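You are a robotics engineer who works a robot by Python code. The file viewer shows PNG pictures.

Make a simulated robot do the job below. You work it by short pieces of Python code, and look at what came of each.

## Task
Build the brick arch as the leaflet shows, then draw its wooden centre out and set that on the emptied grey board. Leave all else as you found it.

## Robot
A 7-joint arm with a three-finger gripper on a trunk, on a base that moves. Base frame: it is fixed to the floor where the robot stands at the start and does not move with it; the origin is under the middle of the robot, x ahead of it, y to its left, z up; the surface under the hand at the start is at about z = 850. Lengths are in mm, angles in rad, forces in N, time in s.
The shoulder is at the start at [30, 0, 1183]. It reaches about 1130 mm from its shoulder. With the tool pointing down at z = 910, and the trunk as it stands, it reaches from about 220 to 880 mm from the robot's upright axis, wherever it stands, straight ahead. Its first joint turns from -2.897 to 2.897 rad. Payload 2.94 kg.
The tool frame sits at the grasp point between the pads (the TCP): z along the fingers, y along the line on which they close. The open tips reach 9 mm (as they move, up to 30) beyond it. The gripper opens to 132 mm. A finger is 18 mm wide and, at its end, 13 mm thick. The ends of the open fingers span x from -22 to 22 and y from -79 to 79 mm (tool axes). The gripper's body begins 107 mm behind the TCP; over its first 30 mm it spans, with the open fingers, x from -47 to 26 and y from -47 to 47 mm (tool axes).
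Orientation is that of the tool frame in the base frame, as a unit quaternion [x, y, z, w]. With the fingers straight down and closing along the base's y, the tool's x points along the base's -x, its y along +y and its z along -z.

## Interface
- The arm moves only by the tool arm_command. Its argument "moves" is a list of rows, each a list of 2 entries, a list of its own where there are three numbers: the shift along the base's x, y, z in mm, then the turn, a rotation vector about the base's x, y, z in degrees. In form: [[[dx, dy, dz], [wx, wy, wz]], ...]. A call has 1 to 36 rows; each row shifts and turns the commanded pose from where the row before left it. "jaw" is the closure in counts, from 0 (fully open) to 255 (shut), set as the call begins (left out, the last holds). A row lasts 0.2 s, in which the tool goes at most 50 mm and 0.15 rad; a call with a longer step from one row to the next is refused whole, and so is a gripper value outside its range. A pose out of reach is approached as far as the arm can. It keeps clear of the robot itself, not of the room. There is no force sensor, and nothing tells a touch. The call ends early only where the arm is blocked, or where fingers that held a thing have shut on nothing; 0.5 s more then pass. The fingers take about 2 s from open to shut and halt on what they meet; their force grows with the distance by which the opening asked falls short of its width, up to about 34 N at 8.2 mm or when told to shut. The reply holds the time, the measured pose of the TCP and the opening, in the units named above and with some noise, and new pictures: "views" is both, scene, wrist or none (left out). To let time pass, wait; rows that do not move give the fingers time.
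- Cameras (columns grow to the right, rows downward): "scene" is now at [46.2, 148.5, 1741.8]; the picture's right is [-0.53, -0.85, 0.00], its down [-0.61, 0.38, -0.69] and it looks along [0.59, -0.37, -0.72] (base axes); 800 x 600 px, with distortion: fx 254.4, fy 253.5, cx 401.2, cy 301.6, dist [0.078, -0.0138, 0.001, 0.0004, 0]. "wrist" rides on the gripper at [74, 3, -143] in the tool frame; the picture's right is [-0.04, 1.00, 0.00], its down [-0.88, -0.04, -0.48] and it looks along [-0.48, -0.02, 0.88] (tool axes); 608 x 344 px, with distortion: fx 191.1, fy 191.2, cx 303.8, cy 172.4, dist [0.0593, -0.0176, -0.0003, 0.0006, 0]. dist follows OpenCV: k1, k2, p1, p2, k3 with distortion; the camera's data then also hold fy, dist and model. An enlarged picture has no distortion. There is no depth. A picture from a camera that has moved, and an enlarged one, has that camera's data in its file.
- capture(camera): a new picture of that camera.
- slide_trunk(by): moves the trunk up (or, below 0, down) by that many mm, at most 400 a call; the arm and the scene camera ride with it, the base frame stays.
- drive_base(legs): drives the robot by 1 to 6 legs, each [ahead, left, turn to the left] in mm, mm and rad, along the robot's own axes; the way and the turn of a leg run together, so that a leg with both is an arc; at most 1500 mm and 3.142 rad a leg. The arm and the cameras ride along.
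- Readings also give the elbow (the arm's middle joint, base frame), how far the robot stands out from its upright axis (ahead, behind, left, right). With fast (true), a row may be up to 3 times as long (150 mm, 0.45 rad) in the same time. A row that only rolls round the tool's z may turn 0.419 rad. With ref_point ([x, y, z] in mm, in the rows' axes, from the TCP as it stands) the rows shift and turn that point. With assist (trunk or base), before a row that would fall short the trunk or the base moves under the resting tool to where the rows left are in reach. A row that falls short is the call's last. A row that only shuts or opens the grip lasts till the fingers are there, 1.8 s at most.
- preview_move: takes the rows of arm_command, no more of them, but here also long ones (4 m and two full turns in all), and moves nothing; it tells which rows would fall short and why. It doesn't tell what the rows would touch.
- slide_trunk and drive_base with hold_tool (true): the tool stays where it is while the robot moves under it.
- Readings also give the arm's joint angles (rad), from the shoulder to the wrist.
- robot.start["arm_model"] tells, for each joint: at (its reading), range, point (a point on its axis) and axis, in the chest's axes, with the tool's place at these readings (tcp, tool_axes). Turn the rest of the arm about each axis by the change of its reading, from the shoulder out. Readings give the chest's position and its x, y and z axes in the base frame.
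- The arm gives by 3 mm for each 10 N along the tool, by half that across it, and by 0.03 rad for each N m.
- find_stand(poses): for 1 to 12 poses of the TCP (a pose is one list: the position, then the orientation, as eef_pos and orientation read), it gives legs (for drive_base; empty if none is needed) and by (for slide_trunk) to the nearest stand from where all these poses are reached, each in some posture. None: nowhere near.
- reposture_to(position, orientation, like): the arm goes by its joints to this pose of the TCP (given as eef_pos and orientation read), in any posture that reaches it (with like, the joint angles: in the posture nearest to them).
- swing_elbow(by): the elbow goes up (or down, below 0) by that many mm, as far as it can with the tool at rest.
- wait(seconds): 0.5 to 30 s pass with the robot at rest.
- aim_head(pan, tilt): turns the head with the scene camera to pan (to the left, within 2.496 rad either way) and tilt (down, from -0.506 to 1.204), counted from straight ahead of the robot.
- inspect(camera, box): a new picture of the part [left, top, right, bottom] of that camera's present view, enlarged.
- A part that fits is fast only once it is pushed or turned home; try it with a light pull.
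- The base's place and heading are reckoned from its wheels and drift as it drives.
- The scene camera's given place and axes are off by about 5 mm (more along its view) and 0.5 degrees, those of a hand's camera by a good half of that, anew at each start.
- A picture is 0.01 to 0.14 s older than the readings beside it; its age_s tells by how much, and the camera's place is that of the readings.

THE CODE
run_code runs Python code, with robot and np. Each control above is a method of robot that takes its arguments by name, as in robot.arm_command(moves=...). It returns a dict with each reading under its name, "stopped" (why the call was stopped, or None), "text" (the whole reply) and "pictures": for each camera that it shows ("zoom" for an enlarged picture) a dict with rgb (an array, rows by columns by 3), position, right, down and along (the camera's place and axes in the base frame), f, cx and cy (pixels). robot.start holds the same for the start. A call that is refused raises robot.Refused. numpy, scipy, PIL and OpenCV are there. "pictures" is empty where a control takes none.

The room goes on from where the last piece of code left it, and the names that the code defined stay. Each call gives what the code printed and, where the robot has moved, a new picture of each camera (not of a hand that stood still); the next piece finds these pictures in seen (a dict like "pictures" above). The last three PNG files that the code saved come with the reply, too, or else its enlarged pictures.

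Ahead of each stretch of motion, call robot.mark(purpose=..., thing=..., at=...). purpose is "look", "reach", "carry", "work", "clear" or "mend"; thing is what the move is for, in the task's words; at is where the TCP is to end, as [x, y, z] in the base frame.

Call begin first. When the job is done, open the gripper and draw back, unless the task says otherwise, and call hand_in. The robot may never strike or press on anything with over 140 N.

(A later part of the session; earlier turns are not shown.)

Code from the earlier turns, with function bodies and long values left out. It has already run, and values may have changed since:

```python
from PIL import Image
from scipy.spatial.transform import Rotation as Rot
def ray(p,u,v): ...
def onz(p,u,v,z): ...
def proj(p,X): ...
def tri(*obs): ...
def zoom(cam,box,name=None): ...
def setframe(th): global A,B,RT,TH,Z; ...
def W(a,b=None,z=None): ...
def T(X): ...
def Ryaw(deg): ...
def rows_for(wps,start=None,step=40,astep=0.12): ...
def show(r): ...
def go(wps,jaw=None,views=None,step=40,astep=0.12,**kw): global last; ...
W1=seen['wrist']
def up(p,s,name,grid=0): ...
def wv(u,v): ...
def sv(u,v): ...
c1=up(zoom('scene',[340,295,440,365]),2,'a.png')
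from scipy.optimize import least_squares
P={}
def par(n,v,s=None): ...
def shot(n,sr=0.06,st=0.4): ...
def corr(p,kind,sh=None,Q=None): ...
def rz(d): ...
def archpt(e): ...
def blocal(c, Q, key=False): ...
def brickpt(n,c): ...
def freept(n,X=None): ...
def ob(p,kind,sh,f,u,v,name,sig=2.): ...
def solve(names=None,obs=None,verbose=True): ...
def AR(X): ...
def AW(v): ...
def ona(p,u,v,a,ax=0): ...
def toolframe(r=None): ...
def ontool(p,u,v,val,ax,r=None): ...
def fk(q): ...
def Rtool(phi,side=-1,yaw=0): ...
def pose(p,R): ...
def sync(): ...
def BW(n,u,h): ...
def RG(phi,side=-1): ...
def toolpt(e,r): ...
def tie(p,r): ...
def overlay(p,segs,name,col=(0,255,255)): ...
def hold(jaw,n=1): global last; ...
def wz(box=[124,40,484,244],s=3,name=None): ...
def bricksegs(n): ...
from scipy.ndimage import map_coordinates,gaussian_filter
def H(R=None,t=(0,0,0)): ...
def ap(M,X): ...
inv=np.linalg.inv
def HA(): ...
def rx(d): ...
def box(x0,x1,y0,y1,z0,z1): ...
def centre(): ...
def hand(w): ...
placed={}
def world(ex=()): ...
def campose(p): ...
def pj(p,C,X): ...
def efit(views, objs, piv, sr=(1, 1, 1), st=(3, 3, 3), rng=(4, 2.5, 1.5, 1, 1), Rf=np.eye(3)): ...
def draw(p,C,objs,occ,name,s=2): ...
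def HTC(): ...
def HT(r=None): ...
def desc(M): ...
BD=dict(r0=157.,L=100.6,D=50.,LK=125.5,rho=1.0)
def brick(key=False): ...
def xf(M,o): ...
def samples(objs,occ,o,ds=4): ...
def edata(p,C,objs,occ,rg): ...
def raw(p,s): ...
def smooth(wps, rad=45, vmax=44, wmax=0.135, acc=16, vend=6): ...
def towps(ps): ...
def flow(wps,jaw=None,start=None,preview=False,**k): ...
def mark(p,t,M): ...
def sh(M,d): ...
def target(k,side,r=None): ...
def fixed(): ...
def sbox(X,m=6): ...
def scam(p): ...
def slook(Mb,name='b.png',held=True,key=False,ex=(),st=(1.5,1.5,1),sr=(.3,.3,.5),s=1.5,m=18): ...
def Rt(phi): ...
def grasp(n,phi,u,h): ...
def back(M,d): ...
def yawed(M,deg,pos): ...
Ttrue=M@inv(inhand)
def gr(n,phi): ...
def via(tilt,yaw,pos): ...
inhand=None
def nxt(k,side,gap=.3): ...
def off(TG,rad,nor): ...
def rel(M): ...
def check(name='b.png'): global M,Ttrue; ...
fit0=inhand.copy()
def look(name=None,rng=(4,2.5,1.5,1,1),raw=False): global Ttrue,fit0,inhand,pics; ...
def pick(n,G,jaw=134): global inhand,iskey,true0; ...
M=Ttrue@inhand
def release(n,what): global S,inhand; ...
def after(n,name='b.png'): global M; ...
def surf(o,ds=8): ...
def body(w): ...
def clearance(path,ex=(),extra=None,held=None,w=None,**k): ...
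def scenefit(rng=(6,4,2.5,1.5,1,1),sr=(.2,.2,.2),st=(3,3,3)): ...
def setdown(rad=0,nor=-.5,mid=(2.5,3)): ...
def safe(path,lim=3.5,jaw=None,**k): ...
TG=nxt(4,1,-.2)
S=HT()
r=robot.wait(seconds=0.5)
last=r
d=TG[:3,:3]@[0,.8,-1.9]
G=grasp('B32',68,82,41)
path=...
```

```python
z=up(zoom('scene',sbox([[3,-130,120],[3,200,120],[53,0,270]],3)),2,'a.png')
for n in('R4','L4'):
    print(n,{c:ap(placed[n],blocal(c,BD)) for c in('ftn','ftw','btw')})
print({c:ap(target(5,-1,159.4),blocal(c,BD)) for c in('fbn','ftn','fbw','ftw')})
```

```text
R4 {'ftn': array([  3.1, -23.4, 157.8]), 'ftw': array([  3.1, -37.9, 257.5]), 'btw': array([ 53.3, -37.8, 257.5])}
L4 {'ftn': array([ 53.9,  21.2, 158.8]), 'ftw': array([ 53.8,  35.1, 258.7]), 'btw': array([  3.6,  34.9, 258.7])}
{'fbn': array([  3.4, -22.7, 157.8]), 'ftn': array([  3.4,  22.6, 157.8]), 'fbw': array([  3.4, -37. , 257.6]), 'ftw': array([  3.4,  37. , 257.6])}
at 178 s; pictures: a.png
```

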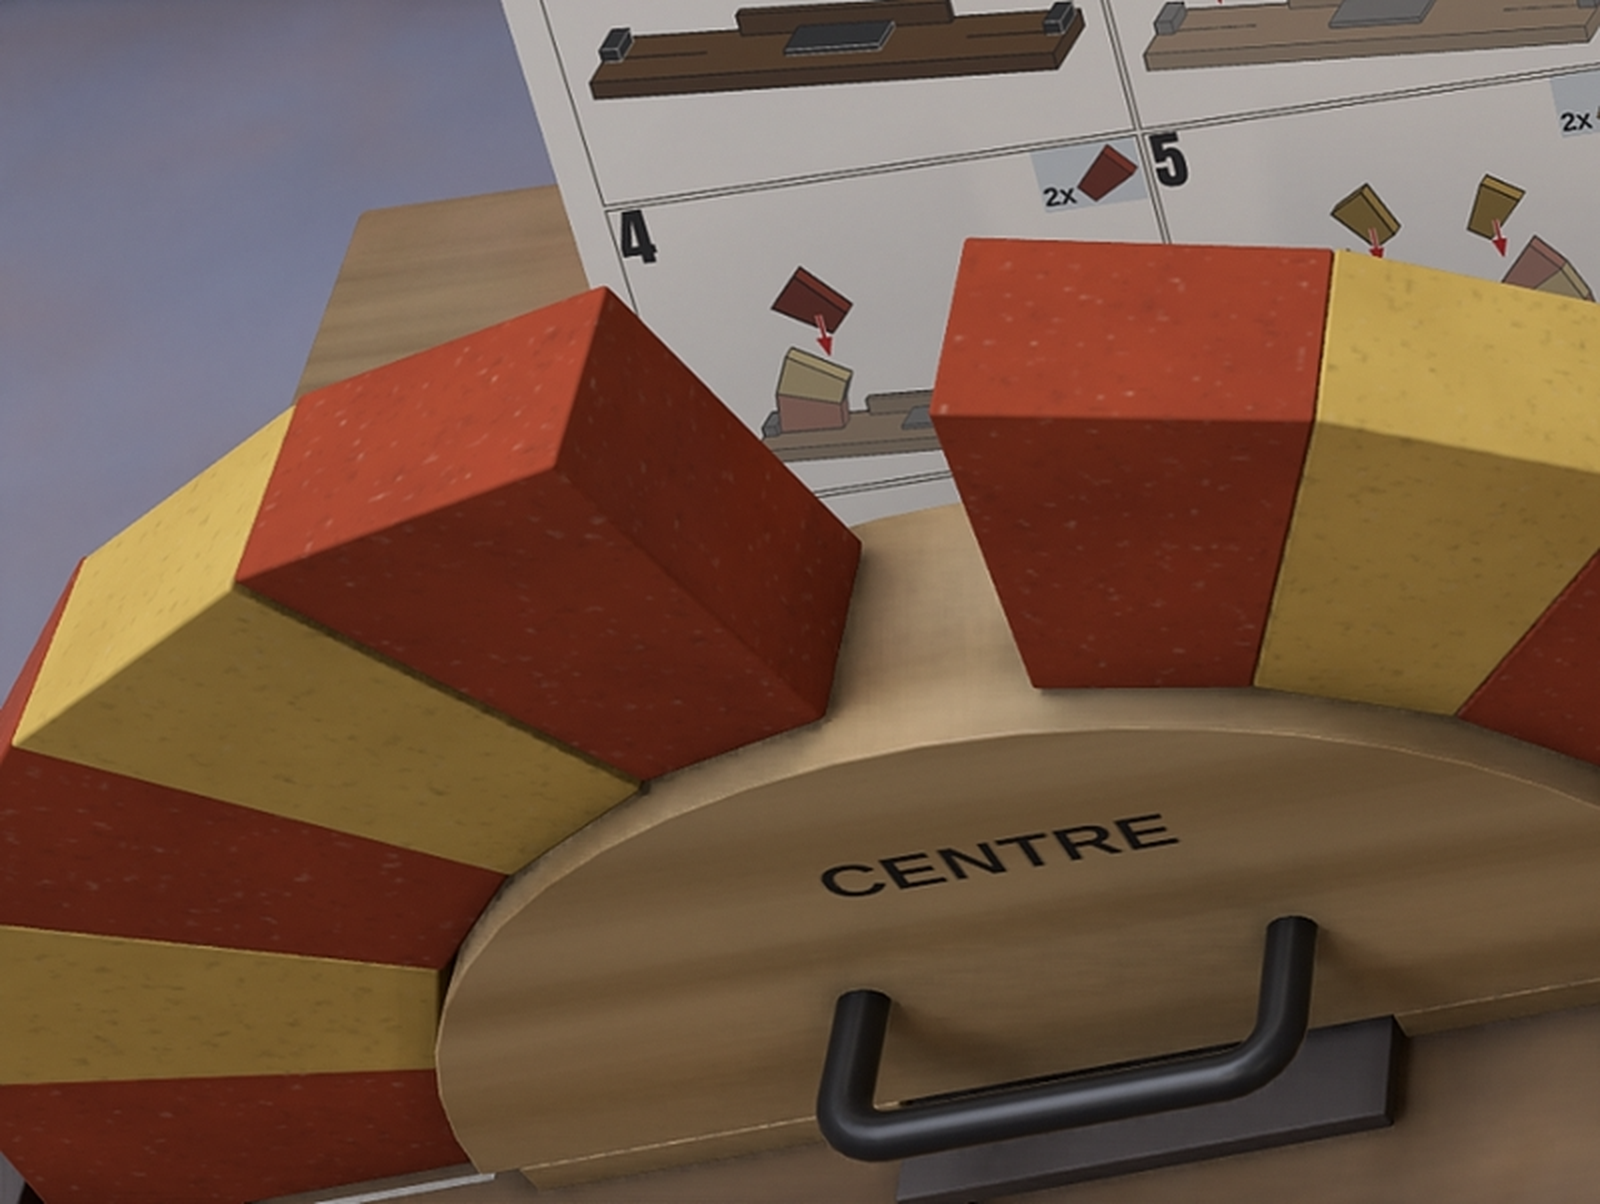

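```python
pick('B32',G)
TG=sh(target(5,-1,159.4),[0,-1.0,0]);G=TG@inv(inhand);S=HT()
path=[sh(S,[-10,0,80]),via(38,0,[80,-440,300]),via(5,0,[28,-170,378]),sh(G,[0,0,138]),sh(G,[0,0,45])]
flow(path,preview=True)
print(clearance(path,rad=[35,100,60,35],vmax=20,wmax=.062))
Image.fromarray(pics[0]['rgb']).save('a.png')
```

```text
t 179.6 T [ 771.1 -586.1  901.3] err [-1.9 -0.3 -0.9] rerr [-0.1  0.1 -0.4] w 63.3 stop None q [0.89, 1.37, 0.148, 0.627, 0.949, 1.765, 0.817] trunk [-247.0, 293.0]
t 181.1 T [ 771.3 -586.2  901.1] err [-1.7 -0.4 -1.1] rerr [ 0.   0.1 -0.3] w 49.4 stop None q [0.89, 1.372, 0.148, 0.625, 0.951, 1.768, 0.819] trunk [-247.0, 293.0]
  fit n 303 med 0.12 rot [0.3, -0.02, -0.11] t [-0.7 -0.1  1.1]
  fit n 462 med 0.24 rot [-0.17, -0.31, 0.02] t [-1.5  1.1  1.7]
brick now t [ 200.7 -573.3  -13.1] r [0.37, 0.25, 0.14] was t [ 200.5 -573.7  -11.7] r [0.0, 0.0, 0.0]
inhand 68.38792757952457 [-6.8 -0.  91.7]
23 every row is in reach
clear  brick/table:15,35 f2/table:50,63,74,85,92,99,108,114,123,131 brick/leaf:120,110,109,108,106,104,105,103,104,105,105,105 brick/R1:98,89,84,82 brick/R4:72,68 brick/R2:62,60,57 brick/R3:59,51,42,40,38 brick/R4:38,33,30,26,15 brick/L4:13,10,7,5
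5.180252035485937
at 181 s; pictures: scene, wrist, a.png
```

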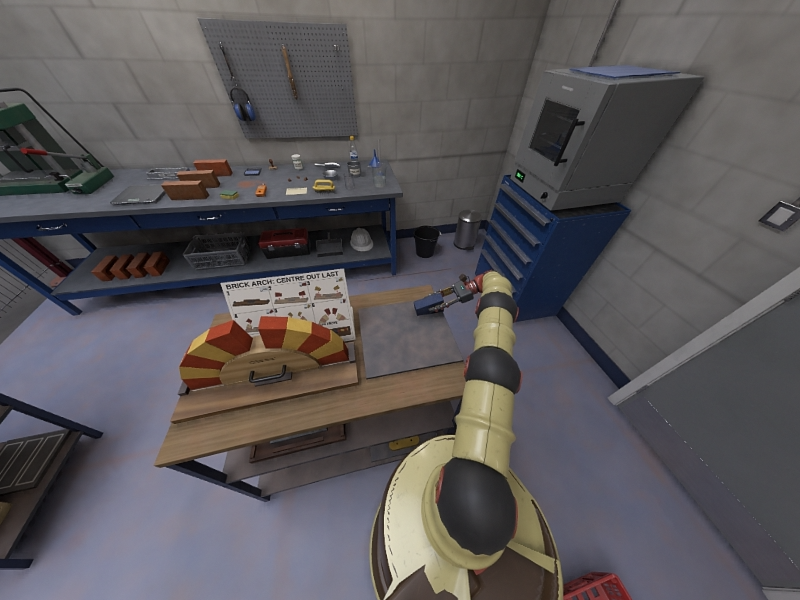

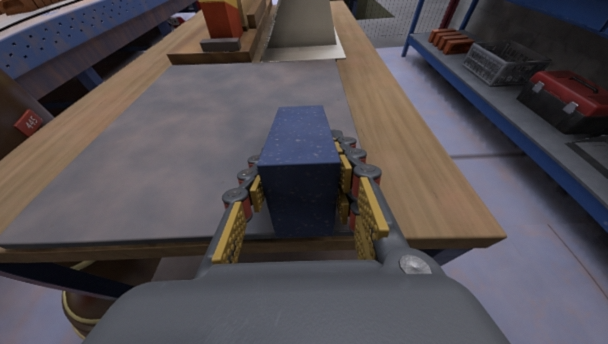

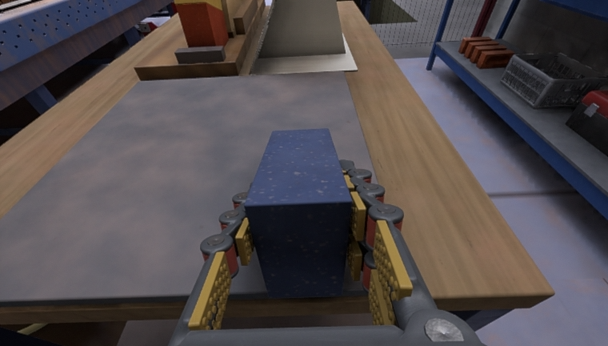

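```python
true0=inhand=fit0.copy();G=TG@inv(inhand)
path=[sh(S,[-10,0,80]),via(38,0,[80,-440,300]),via(5,0,[28,-170,378]),sh(G,[0,0,138]),sh(G,[0,0,72])]
mark('carry','blue keystone',G)
flow(path,rad=[35,100,60,30])
check()
```

```text
t 187.3 T [ 602.8   75.1 1189.8] err [-1.6 -1.2  1.1] rerr [0.2 0.1 0.3] w 49.4 stop None q [-0.454, 0.721, 0.089, 0.904, -0.166, 1.588, 2.379] trunk [-247.0, 293.0]
  fit n 319 med 0.14 rot [0.07, -0.53, 0.0] t [ 0.2 -0.   0.4]
  fit n 229 med 0.12 rot [-0.07, 0.07, -0.29] t [ 1.4 -2.3  2. ]
  vs target: a -2.9 out 69.9 up 10.9 rot [-0.24, -0.58, 0.23]
  fit n 1057 med 0.25 rot [-0.11, 0.18, -0.2] t [ 0.9 -0.8  0.5]
  fit n 35 med 0.22 rot [0.01, -0.0, -0.06] t [1.3 1.  0.7]
  vs target: a -1.7 out 70.5 up 12.0 rot [-0.22, -0.52, 0.22]
at 187 s; pictures: scene, wrist, b.png
```

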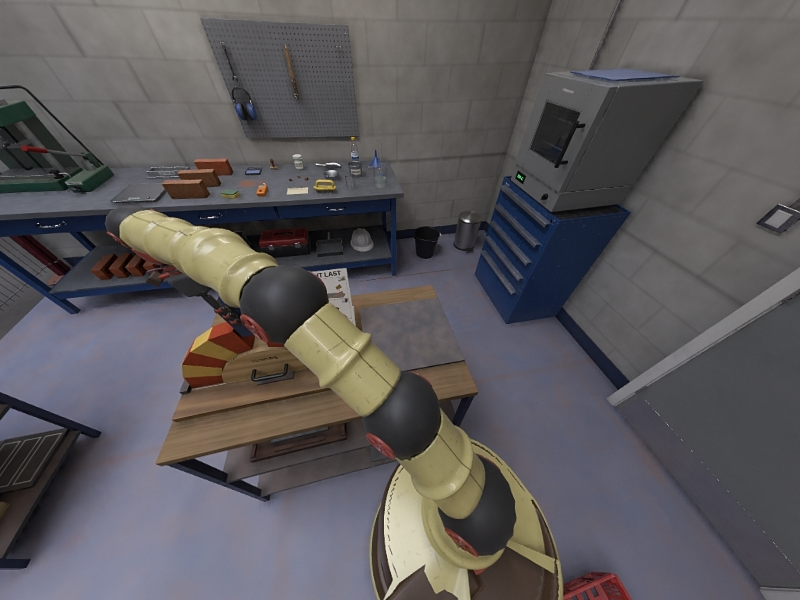

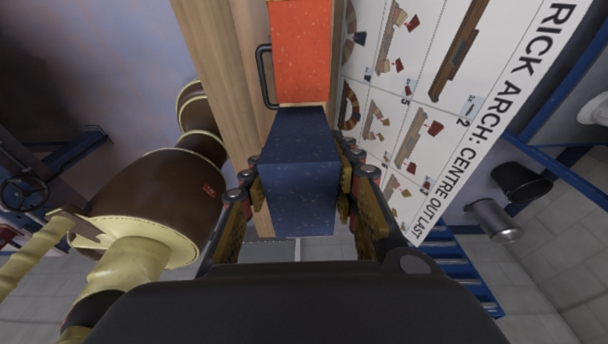

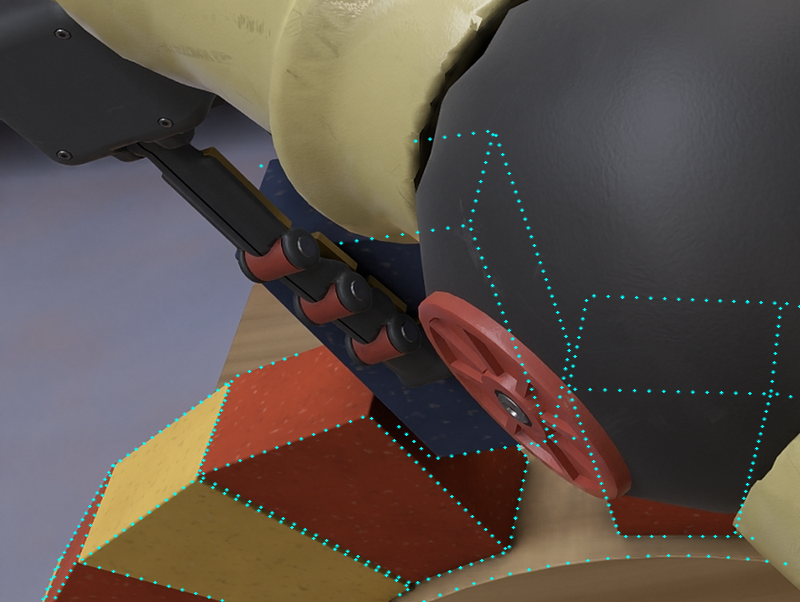

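```python
def fused():
    Ts=Ttrue.copy();Ts[:3,3]+=np.array([.3,.6,.5])*(M[:3,3]-(Ttrue@inhand)[:3,3]);return Ts
G=TG@inv(inhand)
flow([sh(G,[0,0,42]),sh(G,[0,0,17])],start=fused(),rad=10,vmax=16,acc=6,vend=2)
check();print(desc(Ttrue@inhand@inv(TG)),(Ttrue@inhand)[:3,3]-TG[:3,3],M[:3,3]-TG[:3,3])
```

```text
t 188.9 T [ 606.    73.4 1135. ] err [ 0.6  0.2 -0.8] rerr [-0.1 -0.  -0.2] w 49.4 stop None q [-0.45, 0.716, 0.145, 0.963, -0.168, 1.477, 2.409] trunk [-247.0, 293.0]
  fit n 201 med 0.11 rot [-0.08, -0.72, 0.04] t [-0.   0.1  0.5]
  fit n 227 med 0.1 rot [-0.09, 0.15, -0.3] t [ 1.5 -1.1  0.1]
  vs target: a 0.6 out 18.0 up 0.3 rot [-0.32, 0.16, -0.29]
  fit n 954 med 0.22 rot [-0.12, 0.11, -0.21] t [ 0.7 -1.   0.9]
  fit n 32 med 0.21 rot [0.08, 0.01, 0.05] t [-0.1  0.5  0.1]
  vs target: a 0.5 out 18.0 up 0.9 rot [-0.24, 0.11, -0.27]
t [ 1.4 -3.  17.6] r [-0.32, -0.26, -0.2] [ 0.6 -2.2 17.9] [ 0.5 -1.6 17.9]
at 189 s; pictures: scene, wrist, b.png
```

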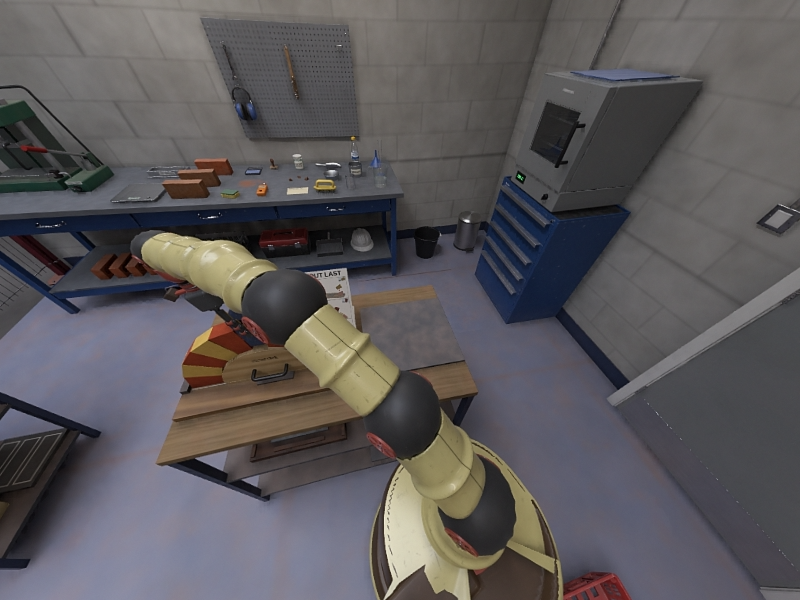

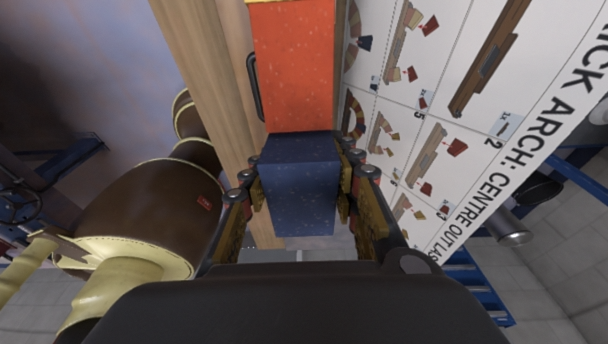

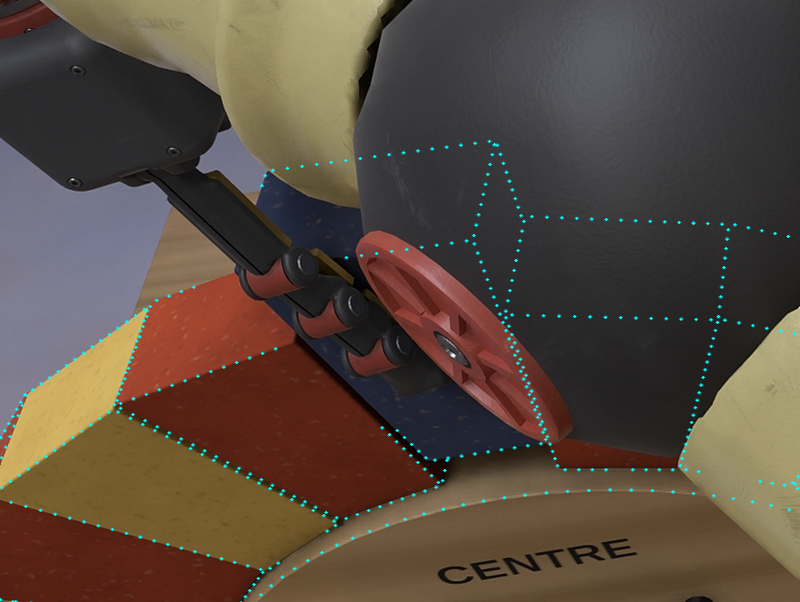

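```python
G=TG@inv(inhand)
mark('work','blue keystone',G)
flow([sh(G,[0,0,10]),sh(G,[0,.3,-1.5])],start=fused(),rad=3,vmax=4,acc=2,vend=1.5)
check();print((Ttrue@inhand)[:3,3]-TG[:3,3],M[:3,3]-TG[:3,3])
z=up(zoom('scene',sbox([[3,-60,120],[3,200,120],[53,0,270]],3)),1.5,'b.png')
```

```text
t 190.3 T [ 605.2   76.2 1123.1] err [-0.6  1.1  7.3] rerr [-0.2 -0.2  0.3] w 49.4 stop None q [-0.45, 0.73, 0.152, 0.96, -0.166, 1.461, 2.402] trunk [-247.0, 293.0]
  fit n 155 med 0.13 rot [-0.01, -0.08, 0.08] t [ 1.3  0.1 -0.1]
  fit n 198 med 0.09 rot [-0.1, 0.11, -0.27] t [ 0.8  0.2 -0.1]
  vs target: a 0.4 out 5.8 up 2.6 rot [0.51, -0.23, -0.03]
  fit n 942 med 0.22 rot [-0.12, 0.1, -0.23] t [ 0.6 -1.2  0.9]
  fit n 33 med 0.28 rot [-0.1, -0.03, 0.01] t [ 0.1 -1.1 -0.2]
  vs target: a 0.5 out 5.7 up 1.4 rot [0.41, -0.24, -0.07]
[0.4 1.7 6.1] [0.5 0.5 5.9]
at 190 s; pictures: scene, wrist, b.png
```

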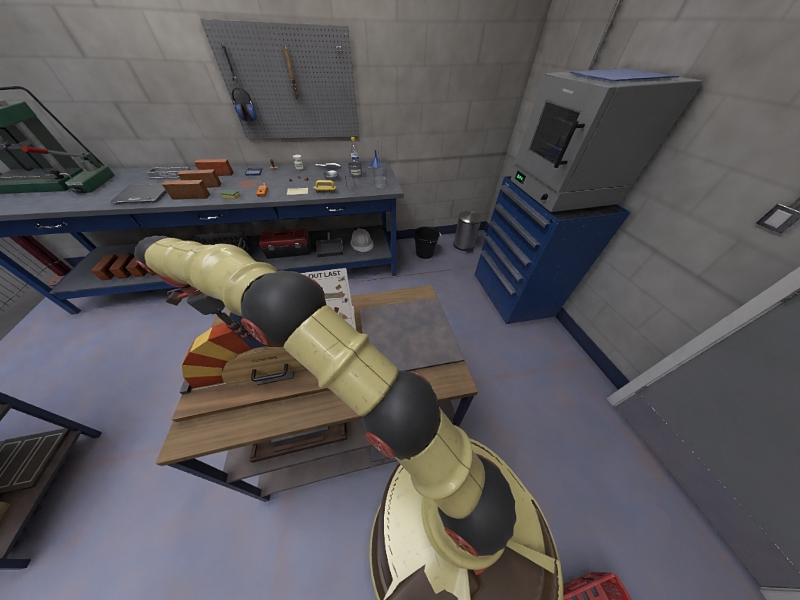

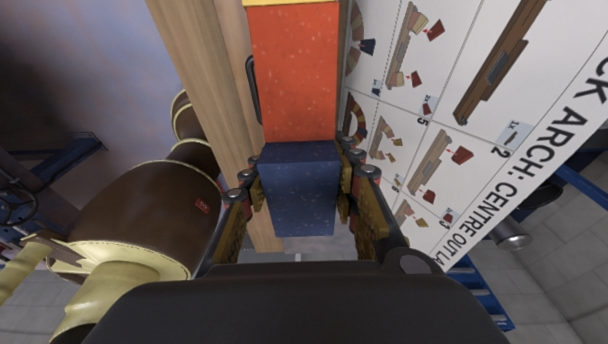

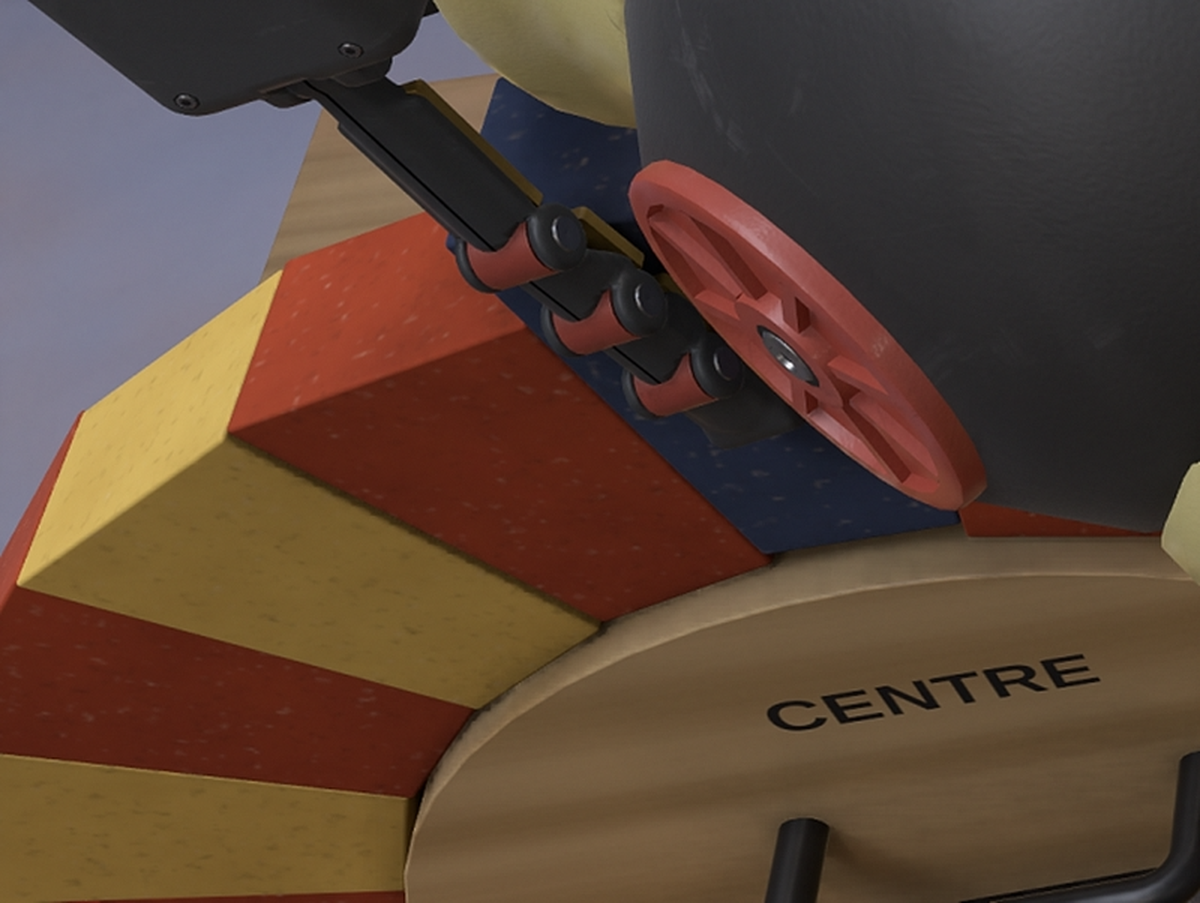

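```python
z1=zoom('wrist',[235,0,350,40]);z2=zoom('wrist',[245,110,360,170])
Image.fromarray(np.concatenate([z1['rgb'],z2['rgb']],0)).resize((1216,1384),Image.LANCZOS).save('a.png');print(z1['f'],z2['f'])
z=up(zoom('scene',sbox([[-35,-160,0],[-35,20,0],[-6,0,30]],2)),1.5,'b.png')
```

```text
1039.0 1015.4
at 190 s; pictures: a.png, b.png
```

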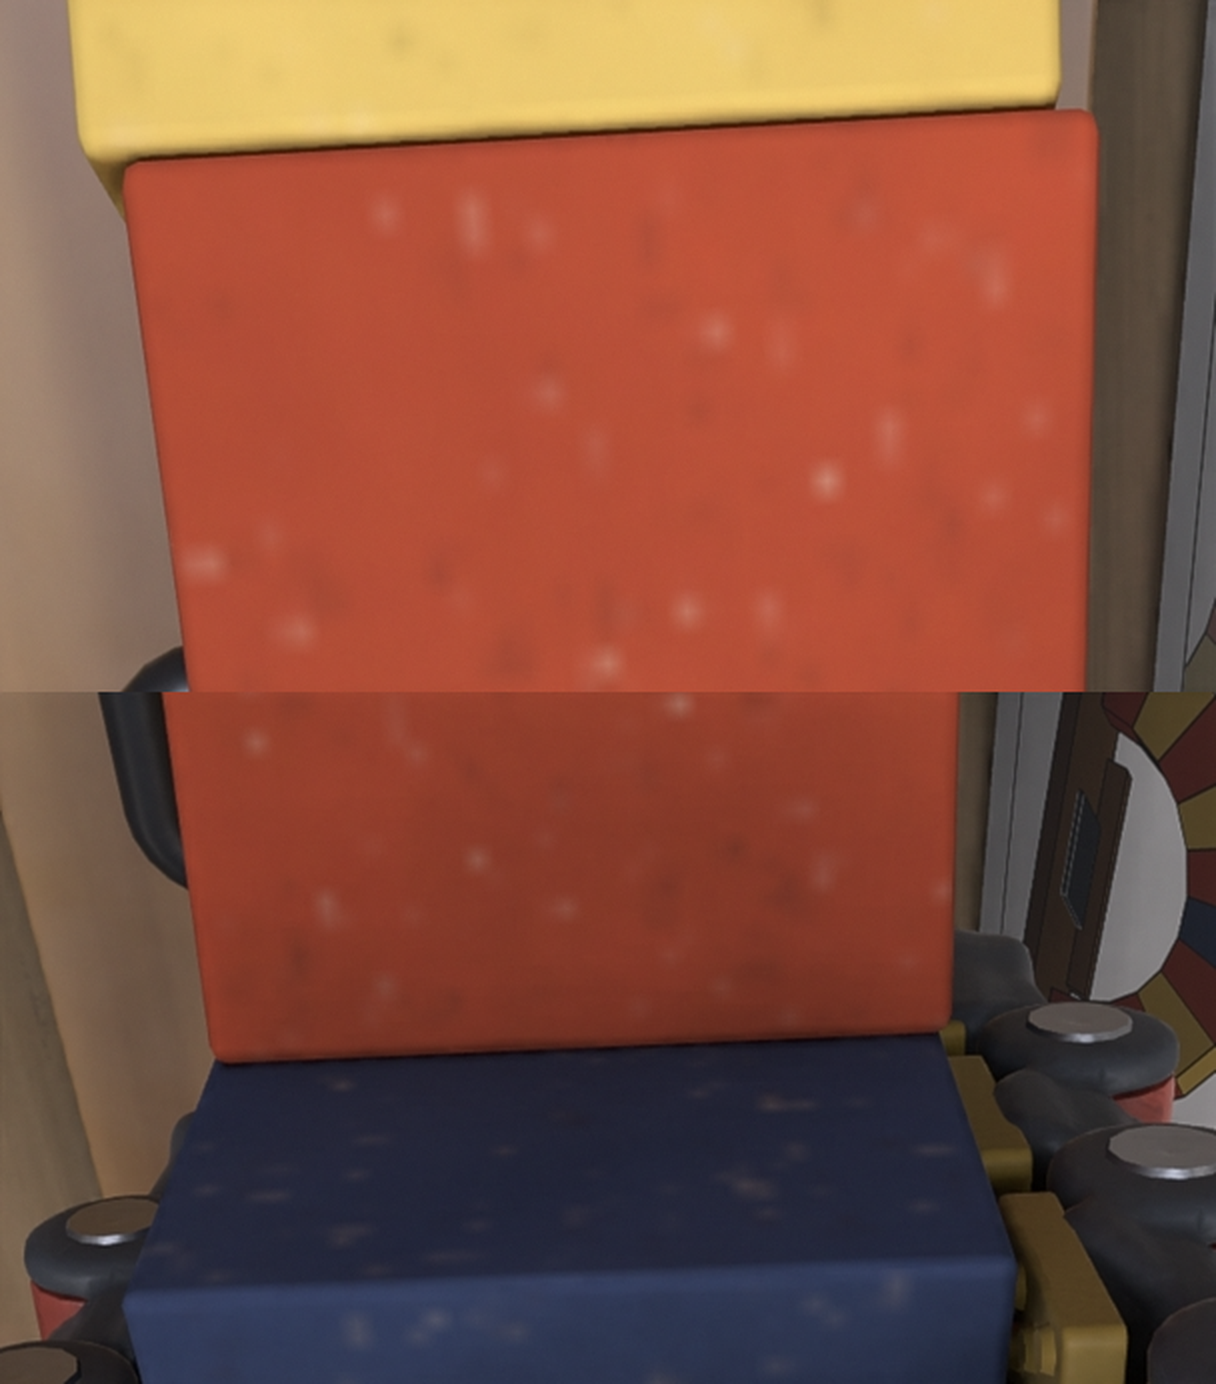

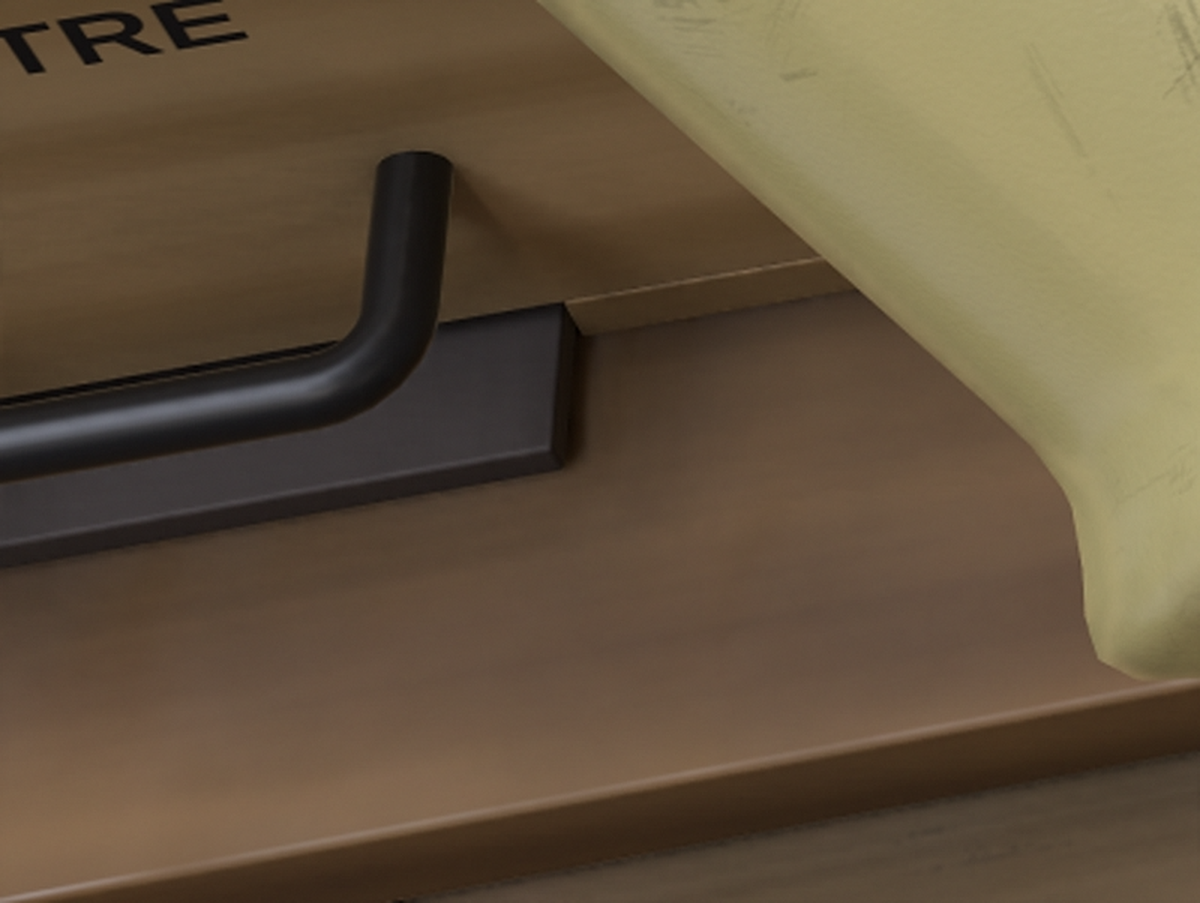

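```python
def ry(d): return Rot.from_euler('y',d,degrees=True).as_matrix()
BAR=np.array([-46,0,60.])
def hgrasp(tilt,flip=False):
    R=ry(-tilt)@rz(180 if flip else 0)@Rt(0);return H(R,BAR-R@[0,0,17])
placed['K']=sh(TG,[.5,.5,6])
def ikq(Mt,q0):
    Mw=HA()@Mt;Cx=H(np.array(last['chest axes']).T,last['chest position']);Mc=inv(Cx)@Mw
    def f(q):
        p,R,_=fk(q);return np.r_[(p-Mc[:3,3])/100,Rot.from_matrix(R@Mc[:3,:3].T).as_rotvec()*3,.02*(q-q0)]
    return least_squares(f,q0).x
S=HT();ih=inhand;inhand=None
for tilt in(35,45):
    G=hgrasp(tilt);print(G[:3,2]*10)
    path=[sh(S,[0,0,100]),H(ry(-15)@Rt(-6),[-115,0,330]),back(G,110),back(G,48)]
    q=np.array(last['joint angles'])
    for X in path+[G,sh(G,[-94,0,0])]: q=ikq(X,q);print(q.round(2).tolist())
    flow(path+[G,sh(G,[-94,0,0])],preview=True)
    clearance(path+[G],ex=['handle'],w=63,rad=[25,70,40,10])
```

```text
[ 5.7  0.  -8.2]
[-0.45, 0.77, 0.04, 0.81, -0.16, 1.68, 2.36]
[-0.66, 0.24, 0.27, 1.44, -0.3, 1.16, 2.71]
[-0.77, 0.11, 0.71, 1.56, -0.94, 0.7, 3.41]
[-0.71, 0.2, 0.76, 1.49, -1.02, 0.63, 3.47]
[-0.67, 0.28, 0.79, 1.42, -1.09, 0.58, 3.5]
[-0.83, 0.17, 0.85, 1.51, -1.09, 0.64, 3.66]
15 would fall short: row 10, 13, 14 (row 10: joint 3, 7 at its end (1 is at the shoulder); short by 12.0 mm and 0.035 rad; another posture of the arm reaches the last pose; with assist the robot looks for a place from which the rows are in reach)
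clear  f1/K:6,6 f2/K:8,24,23,23 f2/L4:40,45,43 f2/R4:42 f2/centre:30,10,-5,-12
[ 7.1  0.  -7.1]
[-0.45, 0.77, 0.04, 0.81, -0.16, 1.68, 2.36]
[-0.66, 0.24, 0.27, 1.44, -0.3, 1.16, 2.71]
[-0.86, 0.06, 0.88, 1.52, -1.21, 0.79, 3.73]
[-0.79, 0.15, 0.92, 1.44, -1.3, 0.73, 3.77]
[-0.73, 0.23, 0.94, 1.36, -1.37, 0.69, 3.8]
[-0.89, 0.14, 0.98, 1.46, -1.31, 0.77, 3.91]
16 would fall short: row 10, 11, 14, 15 (row 10: joint 3, 7 at its end (1 is at the shoulder); short by 32.0 mm and 0.105 rad; another posture of the arm reaches the last pose; with assist the robot looks for a place from which the rows are in reach)
clear  f1/K:6,6 f2/K:12,24,23,26 f2/L4:43,48,50,53 f2/centre:36,21,1,-8
at 190 s; pictures: scene, wrist
```

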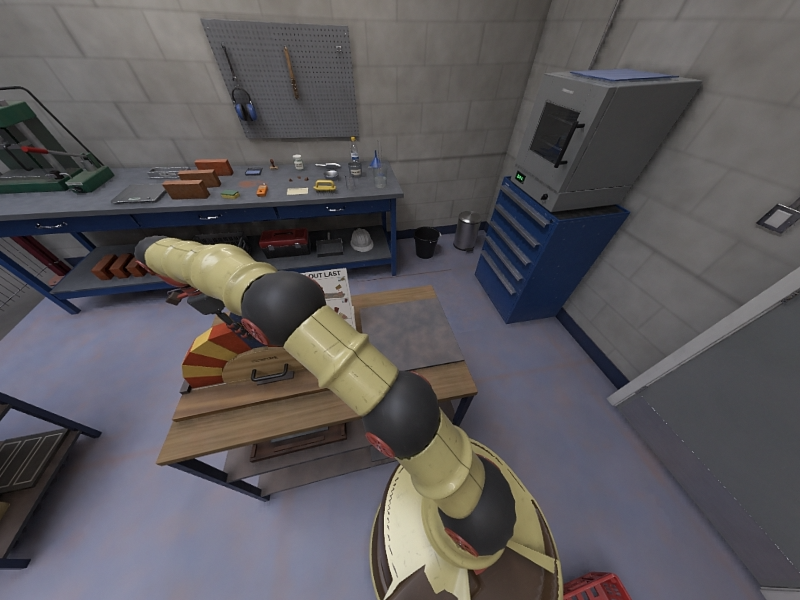

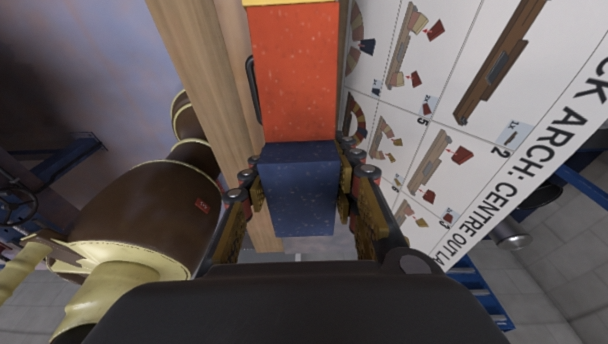

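```python
G=hgrasp(45,True);S=HT()
path=[H(ry(-8)@rz(45)@Rt(-6),[-115,0,345]),H(ry(-28)@rz(120)@Rt(0),[-165,0,240]),back(G,115),back(G,48)]
flow([sh(S,[0,0,95])]+path+[G,sh(G,[-94,0,0])],preview=True)
assert clearance(path,S0=sh(S,[0,0,95]),w=63,rad=[70,60,40],vmax=20,wmax=.062)>10
mark('clear','blue keystone',sh(S,[0,0,95]))
last=robot.arm_command(moves=[[[0,0,3],[0,0,0]],[[0,0,3],[0,0,0]]]+[[[0,0,0],[0,0,0]]]*2,jaw=128);sync();show(last);print(HT()[:3,3]-S[:3,3])
if last['width']<60: hold(128)
assert last['width']>60
flow([sh(S,[0,0,95])])
mark('reach','wooden centre',G)
flow(path,jaw=193,rad=[70,60,40])
look();print(desc(Ttrue),desc(G))
def handleobj(da=0):
    E=[]
    for e in(np.array([.707,0,.707]),np.array([-.707,0,-.707])): E.append((BAR+5.8*e+[da,-38,0],BAR+5.8*e+[da,38,0]))
    for b in(-55.8,-44.2,44.2,55.8):E.append((np.array([-8+da,b,60.]),np.array([-33+da,b,60.])))
    return dict(V=None,E=E)
wd=[o for i,o in enumerate(world()) if i!=3]
draw(pics[0],Ttrue@HTC(),wd+[handleobj()],[],'a.png')
```

```text
31 every row is in reach
clear  f2/K:22,21,21,21,23,24,26,27,28,29,31,33,34,35,36,41,45,52 f2/L4:58,59,61,65,72 f2/L3:76,82,88 f2/K:90 f2/R4:88,86 f1/R4:83,78,76,76,76,78,76,73,67,61 f1/K:62 f1/R4:64 f1/K:63,59,59,58,58,56,57 f1/L4:55 f1/K:55 f1/centre:46,38,36,26
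t 191.8 T [ 605.5   76.3 1121.6] err [0. 0. 0.] rerr [0. 0. 0.] w 65.3 stop None q [-0.452, 0.731, 0.152, 0.958, -0.166, 1.461, 2.402] trunk [-247.0, 293.0]
[ 0.3  0.1 -1.5]
t 193.5 T [ 605.8   75.9 1218.7] err [ 0.5 -0.3  0.6] rerr [ 0.3 -0.1  0. ] w 65.3 stop None q [-0.45, 0.742, 0.059, 0.841, -0.161, 1.653, 2.368] trunk [-247.0, 293.0]
t 199.4 T [483.6  71.1 976.3] err [-0.3  0.2 -0.6] rerr [-0.  -0.2 -0.2] w 32.2 stop None q [-0.791, 0.319, 0.593, 1.676, -1.393, 0.712, 0.761] trunk [-247.0, 293.0]
  fit n 429 med 0.19 rot [-0.06, -0.02, -0.15] t [2.4 2.3 0.5]
t [-94.7  -2.2 104.8] r [-100.64, 100.76, -41.87] t [-58.   0.  72.] r [-100.84, 100.84, -41.77]
at 199 s; pictures: scene, wrist, a.png
```

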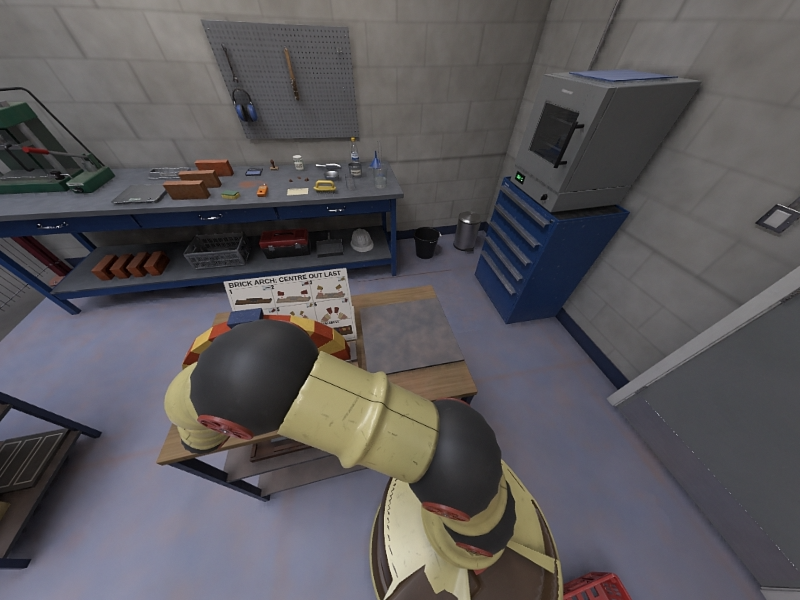

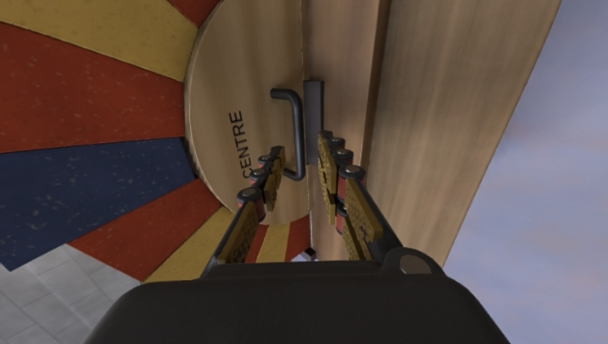

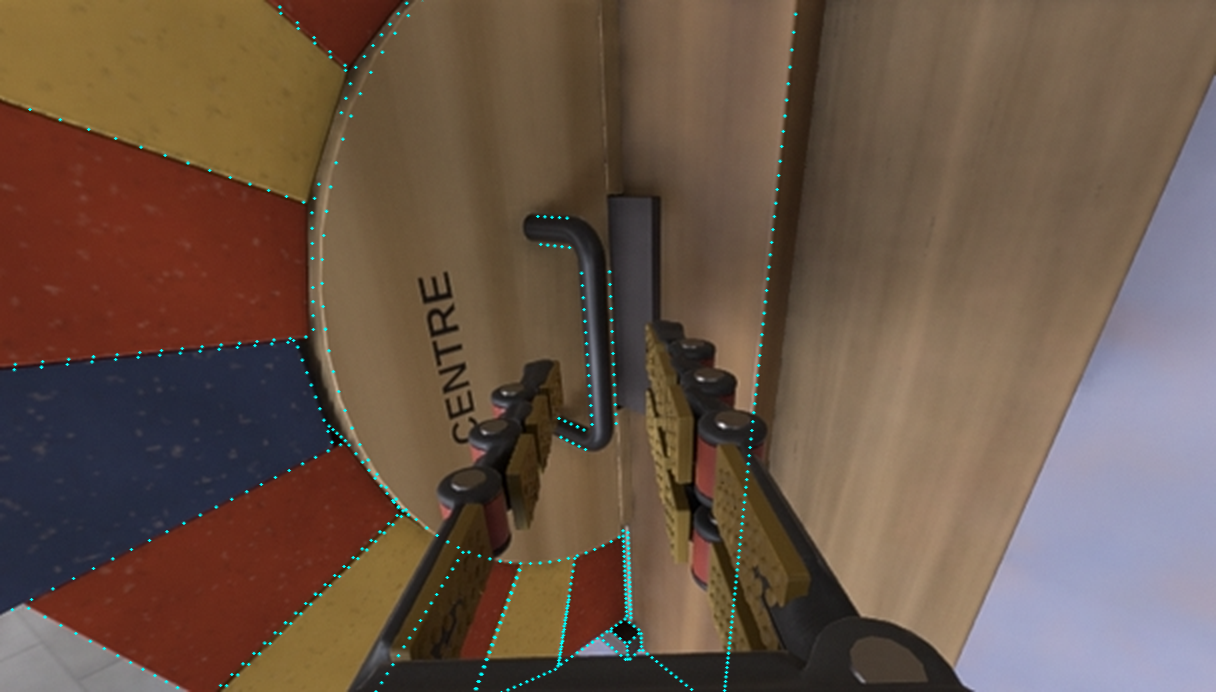

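```python
Cw=Ttrue@HTC()
def wbox(X,m=4):
    p=dict(W1);p['position']=Cw[:3,3];p['right'],p['down'],p['along']=Cw[:3,:3].T;uv=proj(p,X);return [*np.maximum(uv.min(0)-m,0),*np.minimum(uv.max(0)+m,[608,344])]
h1=up(zoom('wrist',wbox([[-6,-65,0],[-32,-65,0],[-6,-60,70],[-46,0,60]])),2,'a.png')
h2=up(zoom('wrist',[130,0,330,240]),2,'b.png')
def barplanes(p,C,bs,B0):
    out=[];im=gaussian_filter(p['rgb'].astype(float),(1,1,0))
    for b in bs:
        X=np.array([B0[0],b,B0[2]]);v=X-C[:3,3];n=np.cross(v,[0,1,0]);n/=np.linalg.norm(n);s=np.linspace(-11,11,221)
        uv,_=pj(p,C,X+s[:,None]*n);r=map_coordinates(im[...,0]-im[...,2],[uv[:,1],uv[:,0]],order=1);g=np.gradient(r)
        out.append((n,s[g[:100].argmin()],s[120+g[120:].argmax()]))
    return out
print([(o[1].round(1),o[2].round(1)) for o in barplanes(h1,Cw,[-35,-25,-15,-5],BAR)],barplanes(h1,Cw,[-35],BAR)[0][0].round(3).tolist())
Cs=inv(H(RT@rz(-.02),W(573.04,70.81,P['zp'])))@campose(corr(c1,'s','S1'))
print([(o[1].round(1),o[2].round(1)) for o in barplanes(c1,Cs,[-30,-10,10,30],BAR)],barplanes(c1,Cs,[-35],BAR)[0][0].round(3).tolist())
print(pj(c1,Cs,[BAR+s*barplanes(c1,Cs,[0],BAR)[0][0] for s in(-6,0,6)])[0])
print(pj(h1,Cw,[BAR+[0,-20,0]+s*barplanes(h1,Cw,[-20],BAR)[0][0] for s in(-6,0,6)])[0])
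```

```text
[(np.float64(-5.0), np.float64(6.5)), (np.float64(-5.1), np.float64(6.5)), (np.float64(-5.1), np.float64(6.5)), (np.float64(-5.0), np.float64(6.6))] [0.676, -0.0, 0.737]
[(np.float64(-4.1), np.float64(6.6)), (np.float64(-3.8), np.float64(6.5)), (np.float64(-3.9), np.float64(6.6)), (np.float64(-4.2), np.float64(6.6))] [0.835, -0.0, 0.551]
[[804.3 884.2]
 [800.2 858.4]
 [796.1 832.7]]
[[700.2 491.7]
 [649.9 494.4]
 [599.6 497.1]]
at 199 s; pictures: a.png, b.png
```

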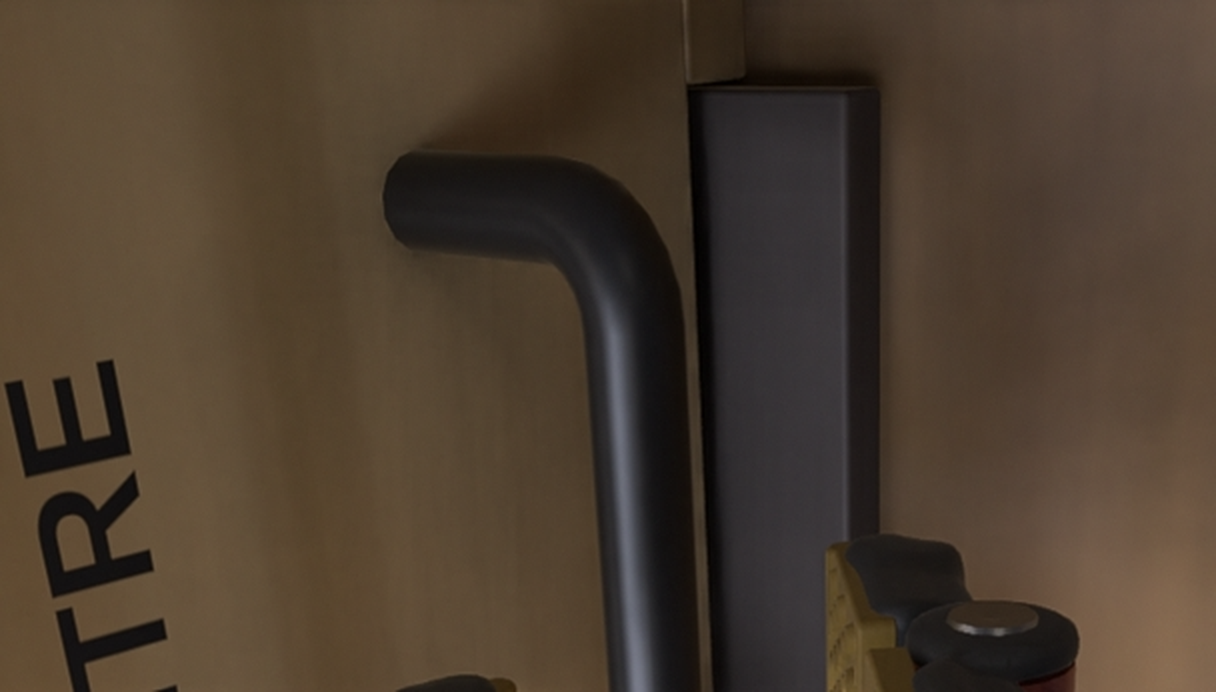

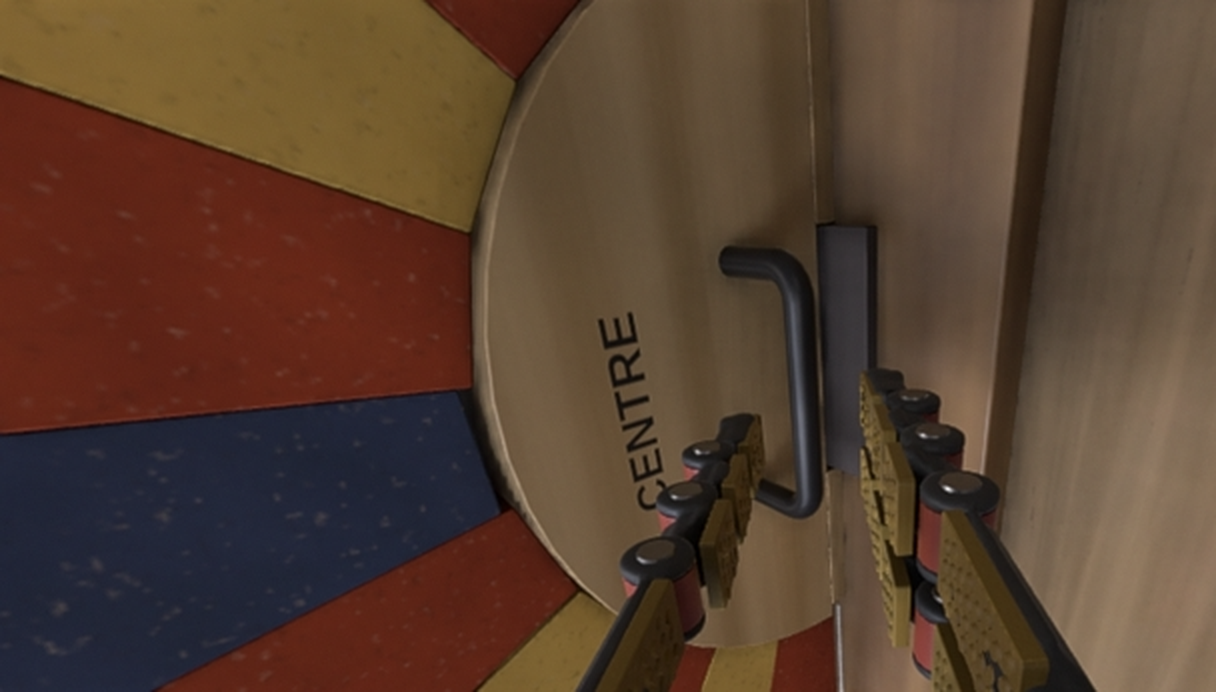

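```python
BAR=np.array([-45,0,60.]);G=hgrasp(45,True)
flow([back(G,15),G],start=Ttrue,rad=5,vmax=16,acc=6,vend=2)
look();print(desc(Ttrue),desc(G))
def baroff():
    global Cw
    Cw=Ttrue@HTC();B0=ap(Ttrue,[0,0,17]);p=up(zoom('wrist',[245,85,365,150]),2,'a.png')
    print('bar edges',[(float(o[1].round(1)),float(o[2].round(1))) for o in barplanes(p,Cw,[-36,-30,-25],B0)],'model',ap(inv(Ttrue),BAR))
baroff()
```

```text
t 201.3 T [522.   71.9 943.7] err [ 0.8 -1.1  0.2] rerr [ 0.1 -0.2 -0. ] w 32.2 stop None q [-0.728, 0.396, 0.618, 1.597, -1.466, 0.677, 0.789] trunk [-247.0, 293.0]
  fit n 199 med 0.19 rot [-0.18, -0.03, -0.12] t [2.3 1.1 1.4]
t [-56.2   0.1  71.3] r [-100.56, 100.81, -41.75] t [-57.   0.  72.] r [-100.84, 100.84, -41.77]
bar edges [(-6.2, 5.2), (-6.2, 5.3), (-6.3, 5.2)] model [ 0.1  0.1 15.9]
at 201 s; pictures: scene, wrist, a.png
```

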